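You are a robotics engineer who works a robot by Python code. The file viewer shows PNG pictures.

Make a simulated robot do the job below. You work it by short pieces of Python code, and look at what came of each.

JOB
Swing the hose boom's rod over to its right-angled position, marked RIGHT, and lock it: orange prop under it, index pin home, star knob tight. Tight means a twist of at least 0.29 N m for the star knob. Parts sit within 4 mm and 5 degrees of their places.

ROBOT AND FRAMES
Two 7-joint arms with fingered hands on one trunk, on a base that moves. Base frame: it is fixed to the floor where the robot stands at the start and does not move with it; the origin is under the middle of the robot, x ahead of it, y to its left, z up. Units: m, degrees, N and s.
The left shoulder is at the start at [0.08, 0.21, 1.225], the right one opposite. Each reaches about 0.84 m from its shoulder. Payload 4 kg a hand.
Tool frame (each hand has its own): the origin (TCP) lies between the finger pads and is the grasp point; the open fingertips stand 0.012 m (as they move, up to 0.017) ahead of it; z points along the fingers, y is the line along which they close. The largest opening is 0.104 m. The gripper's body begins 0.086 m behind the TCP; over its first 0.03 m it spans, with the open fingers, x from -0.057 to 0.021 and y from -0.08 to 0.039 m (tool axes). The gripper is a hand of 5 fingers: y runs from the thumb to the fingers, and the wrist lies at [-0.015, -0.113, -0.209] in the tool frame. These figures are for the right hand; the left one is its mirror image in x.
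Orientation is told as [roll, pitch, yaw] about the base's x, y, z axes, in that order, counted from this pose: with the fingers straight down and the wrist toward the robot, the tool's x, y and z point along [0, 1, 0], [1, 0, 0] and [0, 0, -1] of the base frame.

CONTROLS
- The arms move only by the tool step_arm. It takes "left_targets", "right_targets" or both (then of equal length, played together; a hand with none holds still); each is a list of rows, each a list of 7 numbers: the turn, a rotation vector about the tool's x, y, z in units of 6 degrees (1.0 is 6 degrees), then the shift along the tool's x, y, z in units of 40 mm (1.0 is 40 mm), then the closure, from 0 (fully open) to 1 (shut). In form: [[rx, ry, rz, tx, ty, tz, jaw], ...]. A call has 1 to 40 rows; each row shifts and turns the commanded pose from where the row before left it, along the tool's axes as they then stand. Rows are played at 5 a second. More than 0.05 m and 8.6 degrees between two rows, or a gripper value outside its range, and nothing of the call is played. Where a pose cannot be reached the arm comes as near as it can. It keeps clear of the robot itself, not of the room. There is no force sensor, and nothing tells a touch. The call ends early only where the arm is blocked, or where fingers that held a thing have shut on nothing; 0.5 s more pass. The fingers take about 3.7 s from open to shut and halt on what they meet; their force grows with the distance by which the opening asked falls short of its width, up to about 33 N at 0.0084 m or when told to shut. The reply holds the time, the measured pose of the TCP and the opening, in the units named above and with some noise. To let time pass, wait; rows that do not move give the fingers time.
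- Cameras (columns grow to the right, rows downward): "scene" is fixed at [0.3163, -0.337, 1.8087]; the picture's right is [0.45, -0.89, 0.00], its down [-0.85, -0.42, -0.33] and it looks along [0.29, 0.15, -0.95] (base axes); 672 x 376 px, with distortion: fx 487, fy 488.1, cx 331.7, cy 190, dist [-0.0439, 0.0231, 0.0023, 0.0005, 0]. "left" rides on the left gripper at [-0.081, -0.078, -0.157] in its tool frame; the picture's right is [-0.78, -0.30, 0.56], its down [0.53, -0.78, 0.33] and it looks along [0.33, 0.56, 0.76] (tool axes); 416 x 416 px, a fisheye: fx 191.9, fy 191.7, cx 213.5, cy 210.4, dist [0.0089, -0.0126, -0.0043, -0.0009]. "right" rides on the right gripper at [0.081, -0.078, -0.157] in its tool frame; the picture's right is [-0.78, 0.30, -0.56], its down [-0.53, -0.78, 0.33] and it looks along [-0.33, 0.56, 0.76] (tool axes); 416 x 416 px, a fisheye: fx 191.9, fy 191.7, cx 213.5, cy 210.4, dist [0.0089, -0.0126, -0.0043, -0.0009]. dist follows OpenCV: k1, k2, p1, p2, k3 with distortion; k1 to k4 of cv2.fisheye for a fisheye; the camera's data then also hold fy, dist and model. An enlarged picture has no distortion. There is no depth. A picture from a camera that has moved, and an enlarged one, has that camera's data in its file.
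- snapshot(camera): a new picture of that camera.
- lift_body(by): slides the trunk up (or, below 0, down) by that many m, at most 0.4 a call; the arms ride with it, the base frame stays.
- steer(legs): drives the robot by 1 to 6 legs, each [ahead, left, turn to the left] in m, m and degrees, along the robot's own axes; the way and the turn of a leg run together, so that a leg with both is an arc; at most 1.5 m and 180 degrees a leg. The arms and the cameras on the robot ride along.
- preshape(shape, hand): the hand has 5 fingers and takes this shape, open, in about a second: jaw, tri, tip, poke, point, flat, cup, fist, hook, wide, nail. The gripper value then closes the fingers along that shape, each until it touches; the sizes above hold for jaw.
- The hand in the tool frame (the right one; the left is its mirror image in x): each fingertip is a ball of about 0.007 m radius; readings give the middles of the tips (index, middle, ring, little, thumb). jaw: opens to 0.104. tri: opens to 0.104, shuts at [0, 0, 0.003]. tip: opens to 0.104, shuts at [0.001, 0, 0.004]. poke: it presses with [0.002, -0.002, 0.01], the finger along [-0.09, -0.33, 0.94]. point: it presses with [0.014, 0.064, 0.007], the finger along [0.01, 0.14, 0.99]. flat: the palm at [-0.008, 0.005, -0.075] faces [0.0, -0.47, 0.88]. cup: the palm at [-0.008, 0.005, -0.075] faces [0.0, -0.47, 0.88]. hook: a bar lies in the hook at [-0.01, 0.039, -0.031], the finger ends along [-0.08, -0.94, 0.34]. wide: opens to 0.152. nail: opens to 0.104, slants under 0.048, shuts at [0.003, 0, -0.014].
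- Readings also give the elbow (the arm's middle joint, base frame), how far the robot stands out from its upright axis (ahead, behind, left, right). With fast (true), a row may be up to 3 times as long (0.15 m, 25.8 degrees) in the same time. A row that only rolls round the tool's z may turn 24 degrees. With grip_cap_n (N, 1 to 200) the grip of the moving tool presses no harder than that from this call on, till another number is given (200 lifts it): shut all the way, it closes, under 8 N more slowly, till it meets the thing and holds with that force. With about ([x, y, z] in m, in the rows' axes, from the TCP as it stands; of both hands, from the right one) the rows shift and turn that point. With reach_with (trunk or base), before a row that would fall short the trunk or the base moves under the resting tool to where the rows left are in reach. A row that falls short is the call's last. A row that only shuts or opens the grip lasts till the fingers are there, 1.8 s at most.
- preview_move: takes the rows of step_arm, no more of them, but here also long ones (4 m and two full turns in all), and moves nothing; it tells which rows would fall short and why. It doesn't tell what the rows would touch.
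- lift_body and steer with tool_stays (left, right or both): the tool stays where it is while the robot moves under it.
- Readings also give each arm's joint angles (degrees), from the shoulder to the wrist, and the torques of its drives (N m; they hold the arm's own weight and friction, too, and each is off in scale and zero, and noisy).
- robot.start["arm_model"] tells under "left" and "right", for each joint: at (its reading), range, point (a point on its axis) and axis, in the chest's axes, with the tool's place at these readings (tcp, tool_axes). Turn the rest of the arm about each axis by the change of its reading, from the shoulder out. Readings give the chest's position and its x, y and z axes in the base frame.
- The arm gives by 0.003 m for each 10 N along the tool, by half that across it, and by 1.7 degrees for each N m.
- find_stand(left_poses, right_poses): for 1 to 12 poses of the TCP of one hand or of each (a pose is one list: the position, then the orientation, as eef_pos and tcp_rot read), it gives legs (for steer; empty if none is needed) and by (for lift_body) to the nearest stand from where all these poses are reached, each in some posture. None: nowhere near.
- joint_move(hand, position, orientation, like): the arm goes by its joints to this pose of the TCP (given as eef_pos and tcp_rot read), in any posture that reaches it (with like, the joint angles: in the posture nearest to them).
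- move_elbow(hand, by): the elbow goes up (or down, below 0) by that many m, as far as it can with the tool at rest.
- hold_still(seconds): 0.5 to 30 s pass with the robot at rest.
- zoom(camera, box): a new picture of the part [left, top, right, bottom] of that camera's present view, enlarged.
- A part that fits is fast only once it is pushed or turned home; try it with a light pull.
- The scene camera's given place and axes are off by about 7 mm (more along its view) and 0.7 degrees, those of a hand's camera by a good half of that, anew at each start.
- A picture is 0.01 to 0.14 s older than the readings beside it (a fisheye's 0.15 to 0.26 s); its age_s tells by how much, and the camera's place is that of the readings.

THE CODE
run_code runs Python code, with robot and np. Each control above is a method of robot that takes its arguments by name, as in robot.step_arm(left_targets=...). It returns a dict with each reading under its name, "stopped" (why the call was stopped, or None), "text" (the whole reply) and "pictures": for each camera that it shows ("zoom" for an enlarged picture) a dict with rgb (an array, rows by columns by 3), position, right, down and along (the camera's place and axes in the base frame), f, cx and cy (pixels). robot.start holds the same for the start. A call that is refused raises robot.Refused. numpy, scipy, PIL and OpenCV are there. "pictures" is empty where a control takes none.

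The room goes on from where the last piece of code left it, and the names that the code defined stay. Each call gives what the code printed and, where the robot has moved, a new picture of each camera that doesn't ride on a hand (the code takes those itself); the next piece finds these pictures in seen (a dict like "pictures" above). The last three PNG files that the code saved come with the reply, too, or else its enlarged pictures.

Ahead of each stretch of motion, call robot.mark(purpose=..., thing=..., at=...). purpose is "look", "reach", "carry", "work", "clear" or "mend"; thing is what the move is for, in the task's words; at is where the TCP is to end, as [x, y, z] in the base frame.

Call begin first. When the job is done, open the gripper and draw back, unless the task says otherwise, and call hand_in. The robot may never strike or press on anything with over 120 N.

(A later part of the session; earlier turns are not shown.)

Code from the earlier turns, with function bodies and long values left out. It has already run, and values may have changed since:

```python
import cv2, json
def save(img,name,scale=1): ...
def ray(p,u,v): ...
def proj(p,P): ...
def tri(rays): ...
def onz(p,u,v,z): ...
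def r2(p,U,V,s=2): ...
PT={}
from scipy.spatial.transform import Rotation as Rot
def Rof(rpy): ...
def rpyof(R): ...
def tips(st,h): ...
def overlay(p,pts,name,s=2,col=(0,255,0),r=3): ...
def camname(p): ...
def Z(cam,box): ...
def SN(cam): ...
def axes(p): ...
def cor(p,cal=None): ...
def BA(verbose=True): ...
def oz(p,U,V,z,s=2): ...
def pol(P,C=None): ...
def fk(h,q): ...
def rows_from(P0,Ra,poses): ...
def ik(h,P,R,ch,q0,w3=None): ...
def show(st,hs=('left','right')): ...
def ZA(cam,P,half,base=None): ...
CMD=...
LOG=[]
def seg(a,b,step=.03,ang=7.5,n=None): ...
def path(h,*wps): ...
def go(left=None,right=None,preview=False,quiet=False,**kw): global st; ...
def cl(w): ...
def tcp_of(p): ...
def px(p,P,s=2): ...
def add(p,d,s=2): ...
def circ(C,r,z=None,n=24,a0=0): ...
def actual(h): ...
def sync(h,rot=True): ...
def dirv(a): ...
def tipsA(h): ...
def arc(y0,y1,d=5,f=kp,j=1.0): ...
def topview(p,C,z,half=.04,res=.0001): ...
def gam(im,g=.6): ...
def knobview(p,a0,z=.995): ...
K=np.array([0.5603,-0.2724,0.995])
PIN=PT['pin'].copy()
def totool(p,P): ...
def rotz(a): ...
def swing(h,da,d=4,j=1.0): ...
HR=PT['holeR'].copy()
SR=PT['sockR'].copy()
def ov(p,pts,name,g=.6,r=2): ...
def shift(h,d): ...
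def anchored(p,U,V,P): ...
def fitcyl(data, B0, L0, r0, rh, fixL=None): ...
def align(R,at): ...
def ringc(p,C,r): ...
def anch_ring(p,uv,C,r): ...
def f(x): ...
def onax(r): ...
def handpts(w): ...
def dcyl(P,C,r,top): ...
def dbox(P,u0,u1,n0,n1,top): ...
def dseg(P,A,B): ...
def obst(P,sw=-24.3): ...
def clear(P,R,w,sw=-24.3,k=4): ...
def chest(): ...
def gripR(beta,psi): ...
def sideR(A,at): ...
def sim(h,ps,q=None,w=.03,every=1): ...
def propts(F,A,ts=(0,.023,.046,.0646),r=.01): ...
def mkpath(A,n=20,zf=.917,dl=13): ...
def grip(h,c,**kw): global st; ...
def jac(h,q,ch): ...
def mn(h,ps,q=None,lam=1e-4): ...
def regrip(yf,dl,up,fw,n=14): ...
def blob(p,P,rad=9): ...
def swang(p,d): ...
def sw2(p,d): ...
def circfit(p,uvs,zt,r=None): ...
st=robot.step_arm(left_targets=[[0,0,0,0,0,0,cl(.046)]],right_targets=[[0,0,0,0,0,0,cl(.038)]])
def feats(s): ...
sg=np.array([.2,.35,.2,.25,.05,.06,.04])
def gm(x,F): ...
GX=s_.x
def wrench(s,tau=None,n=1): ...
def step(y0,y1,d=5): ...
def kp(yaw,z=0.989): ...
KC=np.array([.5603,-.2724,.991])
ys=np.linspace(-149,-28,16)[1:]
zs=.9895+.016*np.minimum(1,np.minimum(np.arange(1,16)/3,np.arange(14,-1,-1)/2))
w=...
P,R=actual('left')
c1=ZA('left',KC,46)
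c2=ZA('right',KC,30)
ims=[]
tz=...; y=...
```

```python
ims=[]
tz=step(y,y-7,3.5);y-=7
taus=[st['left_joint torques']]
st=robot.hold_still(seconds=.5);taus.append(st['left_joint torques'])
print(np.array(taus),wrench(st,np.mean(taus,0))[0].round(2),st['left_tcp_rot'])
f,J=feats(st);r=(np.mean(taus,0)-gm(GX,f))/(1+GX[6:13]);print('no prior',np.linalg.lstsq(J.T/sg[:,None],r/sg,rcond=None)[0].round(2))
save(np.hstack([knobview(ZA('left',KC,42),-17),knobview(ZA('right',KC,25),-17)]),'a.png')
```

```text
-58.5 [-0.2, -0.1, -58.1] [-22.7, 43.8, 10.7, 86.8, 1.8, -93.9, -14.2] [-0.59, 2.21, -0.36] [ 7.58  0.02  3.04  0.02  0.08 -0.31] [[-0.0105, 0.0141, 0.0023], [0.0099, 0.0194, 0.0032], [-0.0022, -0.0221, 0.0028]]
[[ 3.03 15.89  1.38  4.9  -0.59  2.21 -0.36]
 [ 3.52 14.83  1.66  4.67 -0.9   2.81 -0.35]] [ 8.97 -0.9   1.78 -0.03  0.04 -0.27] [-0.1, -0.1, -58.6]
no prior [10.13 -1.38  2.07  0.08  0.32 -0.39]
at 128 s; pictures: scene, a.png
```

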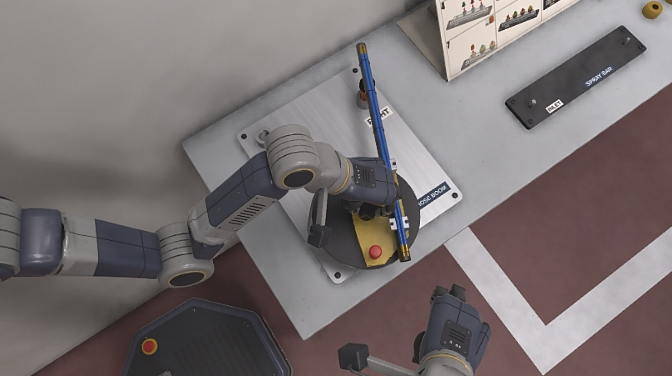

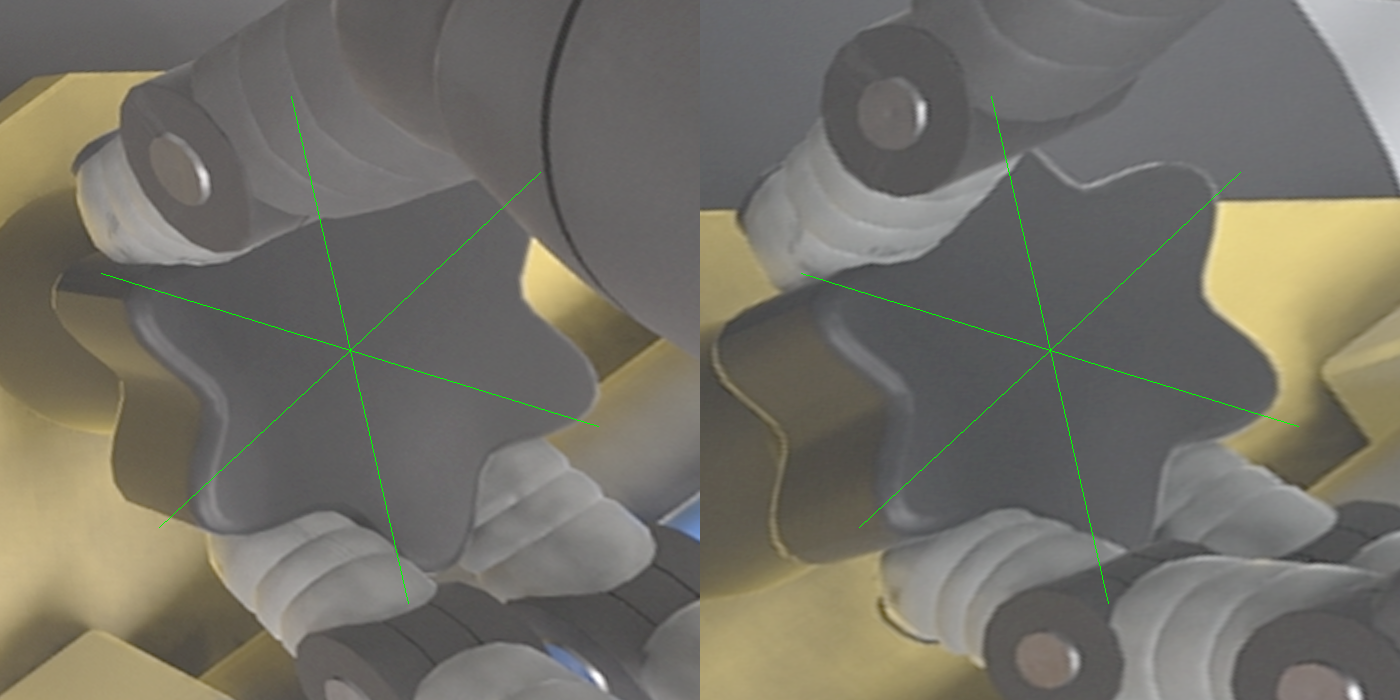

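```python
for c,s in LOG[-10:]:
    f,J=feats(s);r=(np.array(s['left_joint torques'])-gm(GX,f))/(1+GX[6:13])
    lag=Rot.from_matrix(Rof(s['left_tcp_rot'])@c['left'][1].T).as_rotvec(degrees=True)
    print(s['left_tcp_rot'][2],'lag',lag.round(2),'res',r.round(2),'np',np.linalg.lstsq(J.T/sg[:,None],r/sg,rcond=None)[0][3:].round(2),'pr',wrench(s)[0][5].round(2))
show(st,['left'])
c2=ZA('right',KC,30);ov(c2,[],'b.png',g=.7)
c1=ZA('left',KC,46);ov(c1,[],'a.png',g=.7)
```

```text
-99.0 lag [-0.1   0.02 -0.  ] res [0.88 2.71 0.71 2.13 0.15 0.44 0.01] np [-0.49 -0.5   0.37] pr 0.04
-119.1 lag [-0.26  0.15 -0.1 ] res [ 1.59  2.82  0.36  1.33  0.09  0.54 -0.16] np [-0.05  0.16 -0.18] pr -0.12
-129.1 lag [-0.23  0.19 -0.1 ] res [ 1.41  3.42  0.44  1.11 -0.07  0.56 -0.11] np [ 0.57  0.52 -0.46] pr -0.05
-139.1 lag [-0.07  0.08 -0.1 ] res [ 1.4   3.04  0.69  1.26  0.07  0.69 -0.15] np [ 0.05  0.29 -0.17] pr -0.05
-148.9 lag [-0.31 -0.07  0.1 ] res [ 2.03  2.26  0.3   1.25 -0.26  0.16 -0.22] np [-0.31 -0.16 -0.  ] pr -0.18
-27.8 lag [-0.18 -0.13  0.2 ] res [ 0.3   0.39 -0.13 -0.04  0.07 -0.02 -0.06] np [ 0.21  0.37 -0.11] pr -0.1
-27.4 lag [-0.22  0.    0.1 ] res [-0.39 -0.09 -0.   -0.25 -0.04 -0.46 -0.04] np [0.47 0.22 0.16] pr 0.03
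-38.8 lag [-0.08  0.06  0.7 ] res [-0.82  1.82 -0.63  0.97  0.68  0.78 -0.13] np [-0.33 -0.03 -0.44] pr -0.35
-50.8 lag [0.02 0.14 0.7 ] res [-0.82  2.01 -1.03  0.78  0.73  0.34 -0.29] np [ 0.27  0.32 -0.55] pr -0.49
-58.1 lag [-0.19  0.12  0.4 ] res [ 3.12  2.93  0.86  0.74 -0.89  1.38 -0.35] np [ 0.43  0.66 -0.51] pr -0.31
t 128.3 stopped None
left [0.558, -0.2732, 0.9913] [-0.1, -0.1, -58.6] w 0.0215 
  q [-22.6, 43.7, 10.7, 86.9, 2.2, -93.9, -14.7] 
  tau [3.52, 14.83, 1.66, 4.67, -0.9, 2.81, -0.35] elbow [0.3422, -0.0319, 0.9942] 
  tips [[-0.011, 0.0144, 0.0024], [0.011, 0.0201, 0.0033], [0.025, -0.0035, -0.0653], [0.0371, -0.006, -0.0698], [-0.0022, -0.0221, 0.0028]]
at 128 s; pictures: b.png, a.png
```

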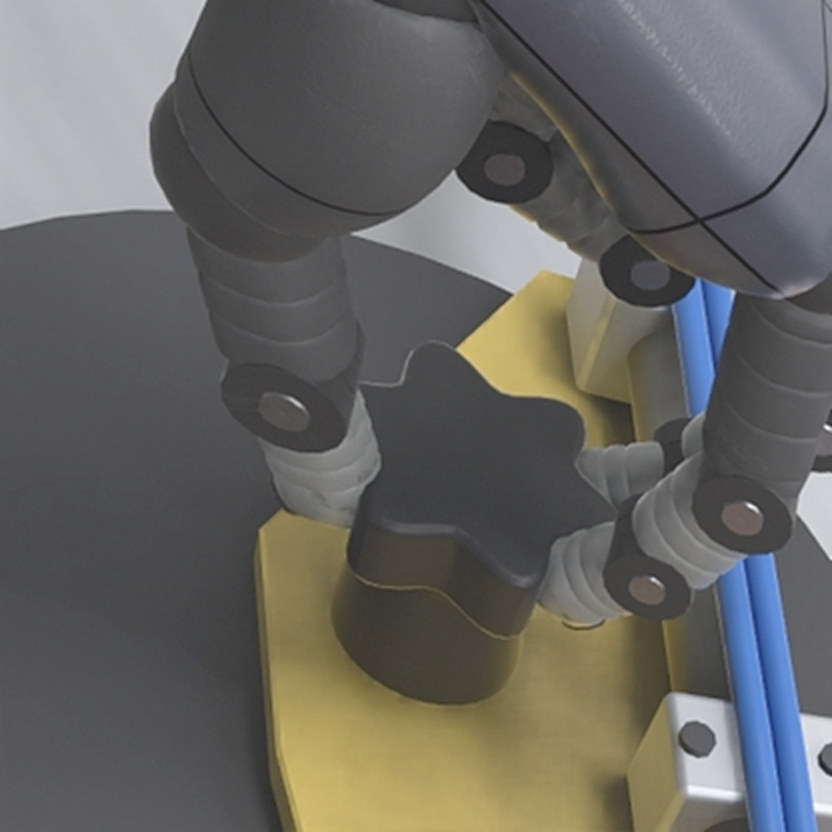

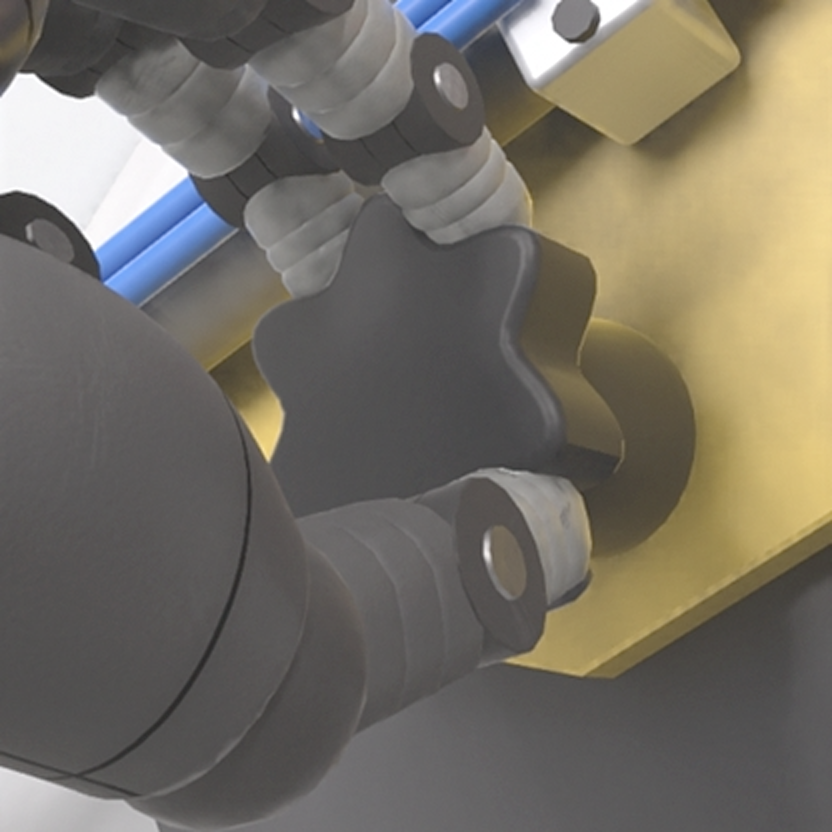

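```python
end=np.array([.545,-.21,1.11])
robot.mark(purpose="clear",thing="star knob",at=list(end))
w=grip('left',cl(.055));print(wrench(st)[0].round(2))
if w>.051:
    P=CMD['left'][0]
    go(left=path('left',(P+[0,0,.035],None,None,dict(n=2)),(end,None,0.0,dict(n=4)),(None,None,0.0)),right=path('right',(None,None,0.0,dict(n=7))))
st=robot.hold_still(seconds=1.0);show(st)
f1=ZA('scene',[.54,-.30,.97],40);ov(f1,circ(HR,.011,PIN[2]-.002)+[K+rotz(-50)@(PT[c]-K) for c in('c1','c2','c3','c4')],'a.png',g=1)
f2_=ZA('scene',SR+[0,0,.03],31);ov(f2_,circ(SR,.016,.949)+circ(SR,.019)+[np.r_[SR[:2],.983]],'b.png',g=.7)
kv=knobview(ZA('right',KC,25),-11);lv=cv2.resize(gam(ZA('left',SR+[0,0,.05],30)['rgb'],.7),(700,700));save(np.hstack([kv,lv]),'c.png')
```

```text
t 129.8 stopped None
left [0.563, -0.2733, 0.992] [-0.1, 0.0, -58.6] w 0.0563 
  q [-22.3, 44.1, 10.8, 86.6, 2.1, -94.1, -15.1] 
  tau [-0.15, 12.64, 0.36, 4.23, 0.23, 0.79, 0.0] elbow [0.3419, -0.0278, 0.9965] 
  tips [[-0.009, 0.0351, 0.0031], [0.0089, 0.035, 0.0039], [0.0249, -0.0067, -0.0578], [0.0369, -0.0084, -0.063], [0.0, -0.0356, 0.0031]]
[-0.09  0.06 -0.34  0.   -0.03  0.03]
t 132.2 stopped None
left [0.5438, -0.2094, 1.1134] [-0.1, -0.2, -58.5] w 0.0991 
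  q [1.0, 57.8, -14.0, 97.6, 24.7, -114.9, 1.1] 
  tau [-0.35, 12.18, 2.5, 2.31, 0.03, 0.89, 0.0] elbow [0.4411, 0.0095, 1.0521] 
  tips [[-0.0082, 0.0595, 0.0032], [0.0079, 0.0595, 0.0041], [0.0247, -0.0072, -0.0562], [0.0353, -0.0074, -0.0624], [-0.0011, -0.0587, 0.0015]]
right [0.4087, -0.4322, 1.0945] [0.1, 0.3, 0.4] w 0.0972 
  q [31.7, 59.9, -33.1, 98.6, 51.0, -105.6, -0.4] 
  tau [-0.7, 12.54, 3.0, 3.07, 0.26, 0.72, 0.06] elbow [0.1185, -0.4607, 1.0591] 
  tips [[0.0092, 0.0584, 0.0025], [-0.0078, 0.0591, 0.0038], [-0.0258, -0.0071, -0.0562], [-0.0365, -0.009, -0.0614], [0.0002, -0.0591, 0.0013]]
left err mm [-1.2  0.6  3.4] rot [-0.22 -0.02 -0.  ]
right err mm [-1.3  2.8  4.5] rot [0.1 0.3 0.4]
t 133.6 stopped None
left [0.5436, -0.2096, 1.1133] [-0.1, -0.1, -58.5] w 0.0991 
  q [1.0, 57.8, -13.9, 97.6, 24.7, -114.9, 1.1] 
  tau [0.0, 12.98, 2.45, 2.28, 0.05, 0.85, -0.01] elbow [0.4411, 0.0095, 1.0521] 
  tips [[-0.0082, 0.0595, 0.0032], [0.0079, 0.0595, 0.0041], [0.0247, -0.0072, -0.0562], [0.0353, -0.0074, -0.0624], [-0.0011, -0.0587, 0.0015]]
right [0.4086, -0.4324, 1.0945] [0.1, 0.3, 0.4] w 0.0972 
  q [31.7, 59.9, -33.1, 98.6, 51.0, -105.6, -0.4] 
  tau [-0.57, 12.66, 3.05, 2.99, 0.21, 0.76, 0.03] elbow [0.1185, -0.4607, 1.0591] 
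  tips [[0.0092, 0.0584, 0.0025], [-0.0078, 0.0591, 0.0038], [-0.0258, -0.0071, -0.0562], [-0.0365, -0.009, -0.0614], [0.0002, -0.0591, 0.0013]]
at 139 s; pictures: scene, a.png, b.png, c.png
```

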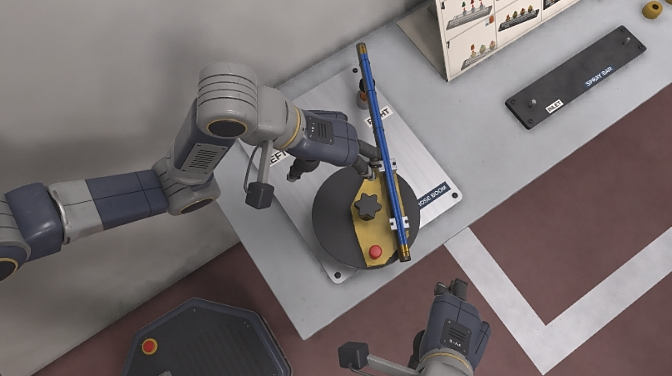

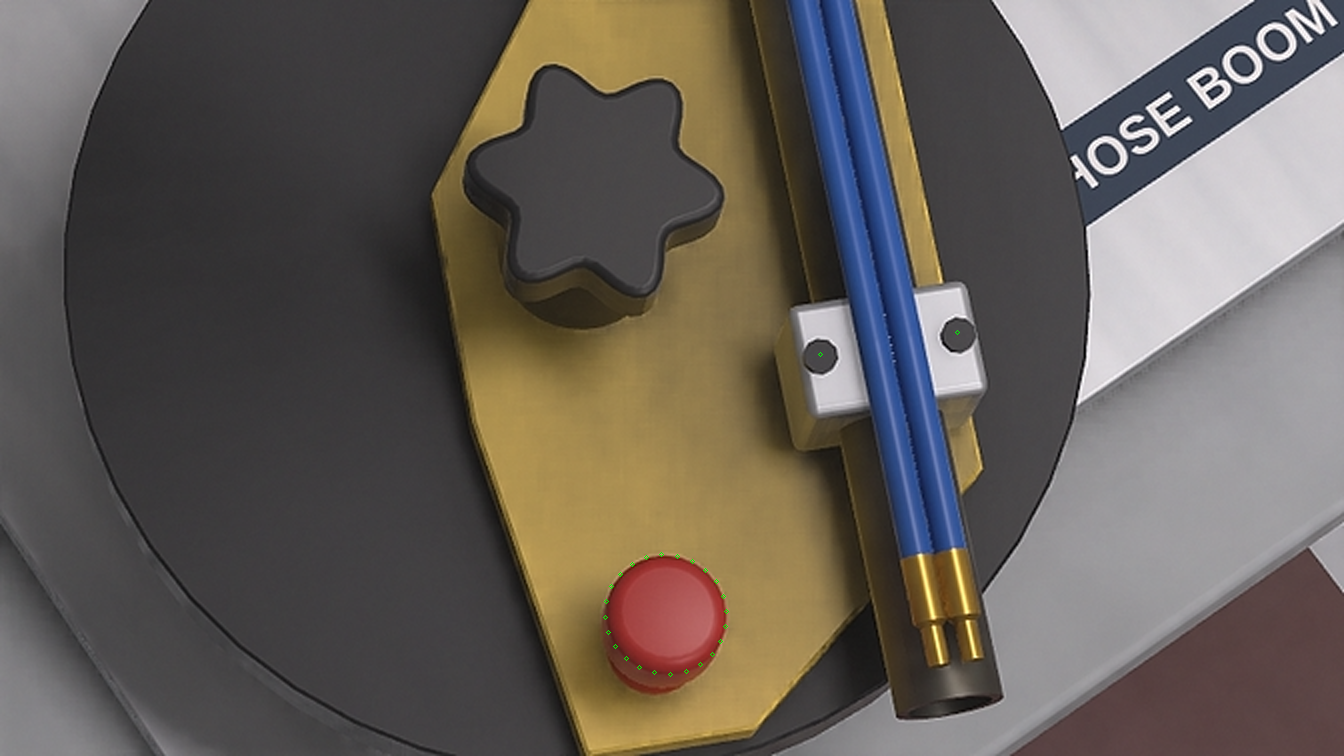

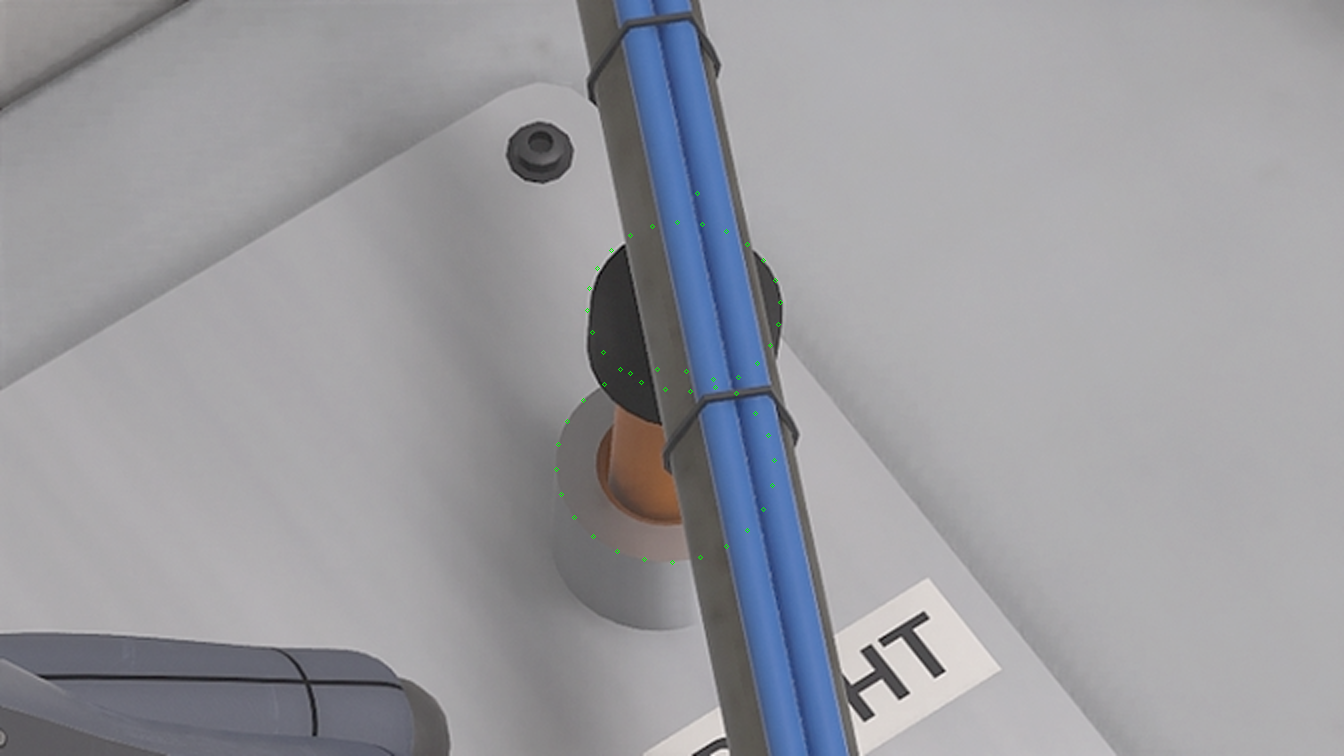

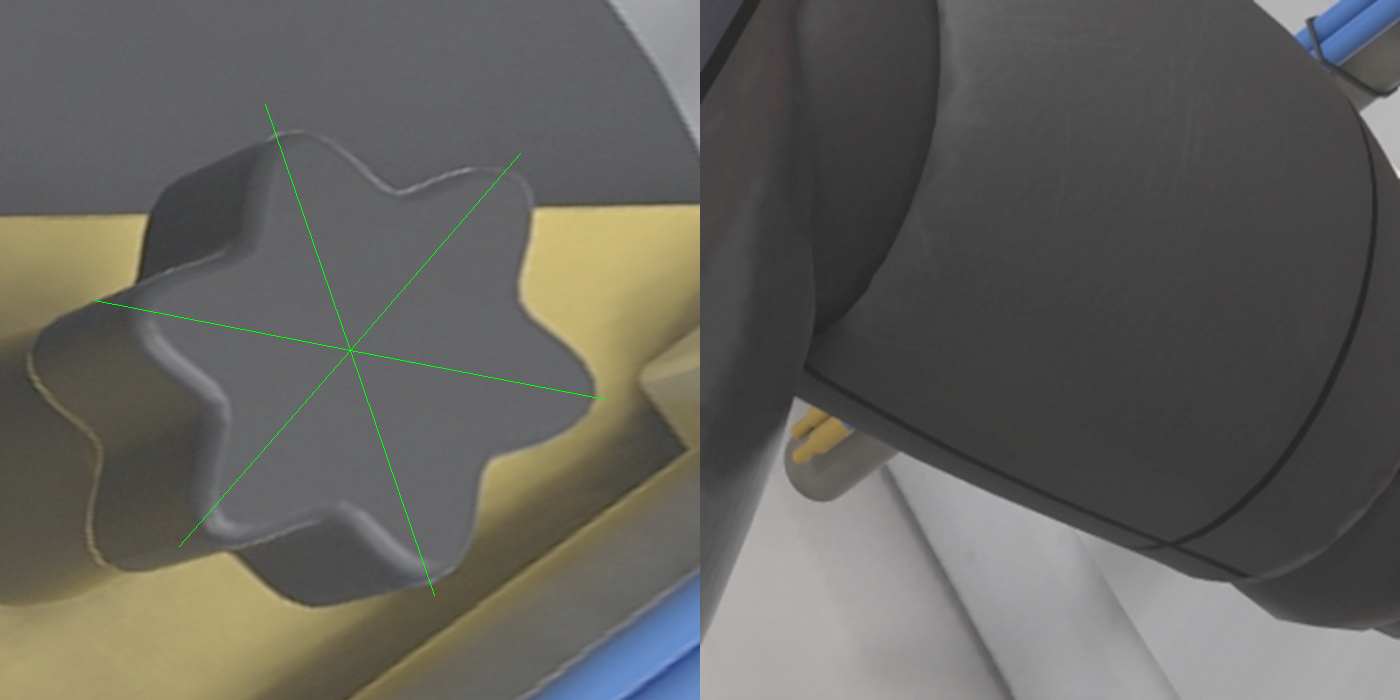

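Request:
hand_in()

```text
Handed in.
```

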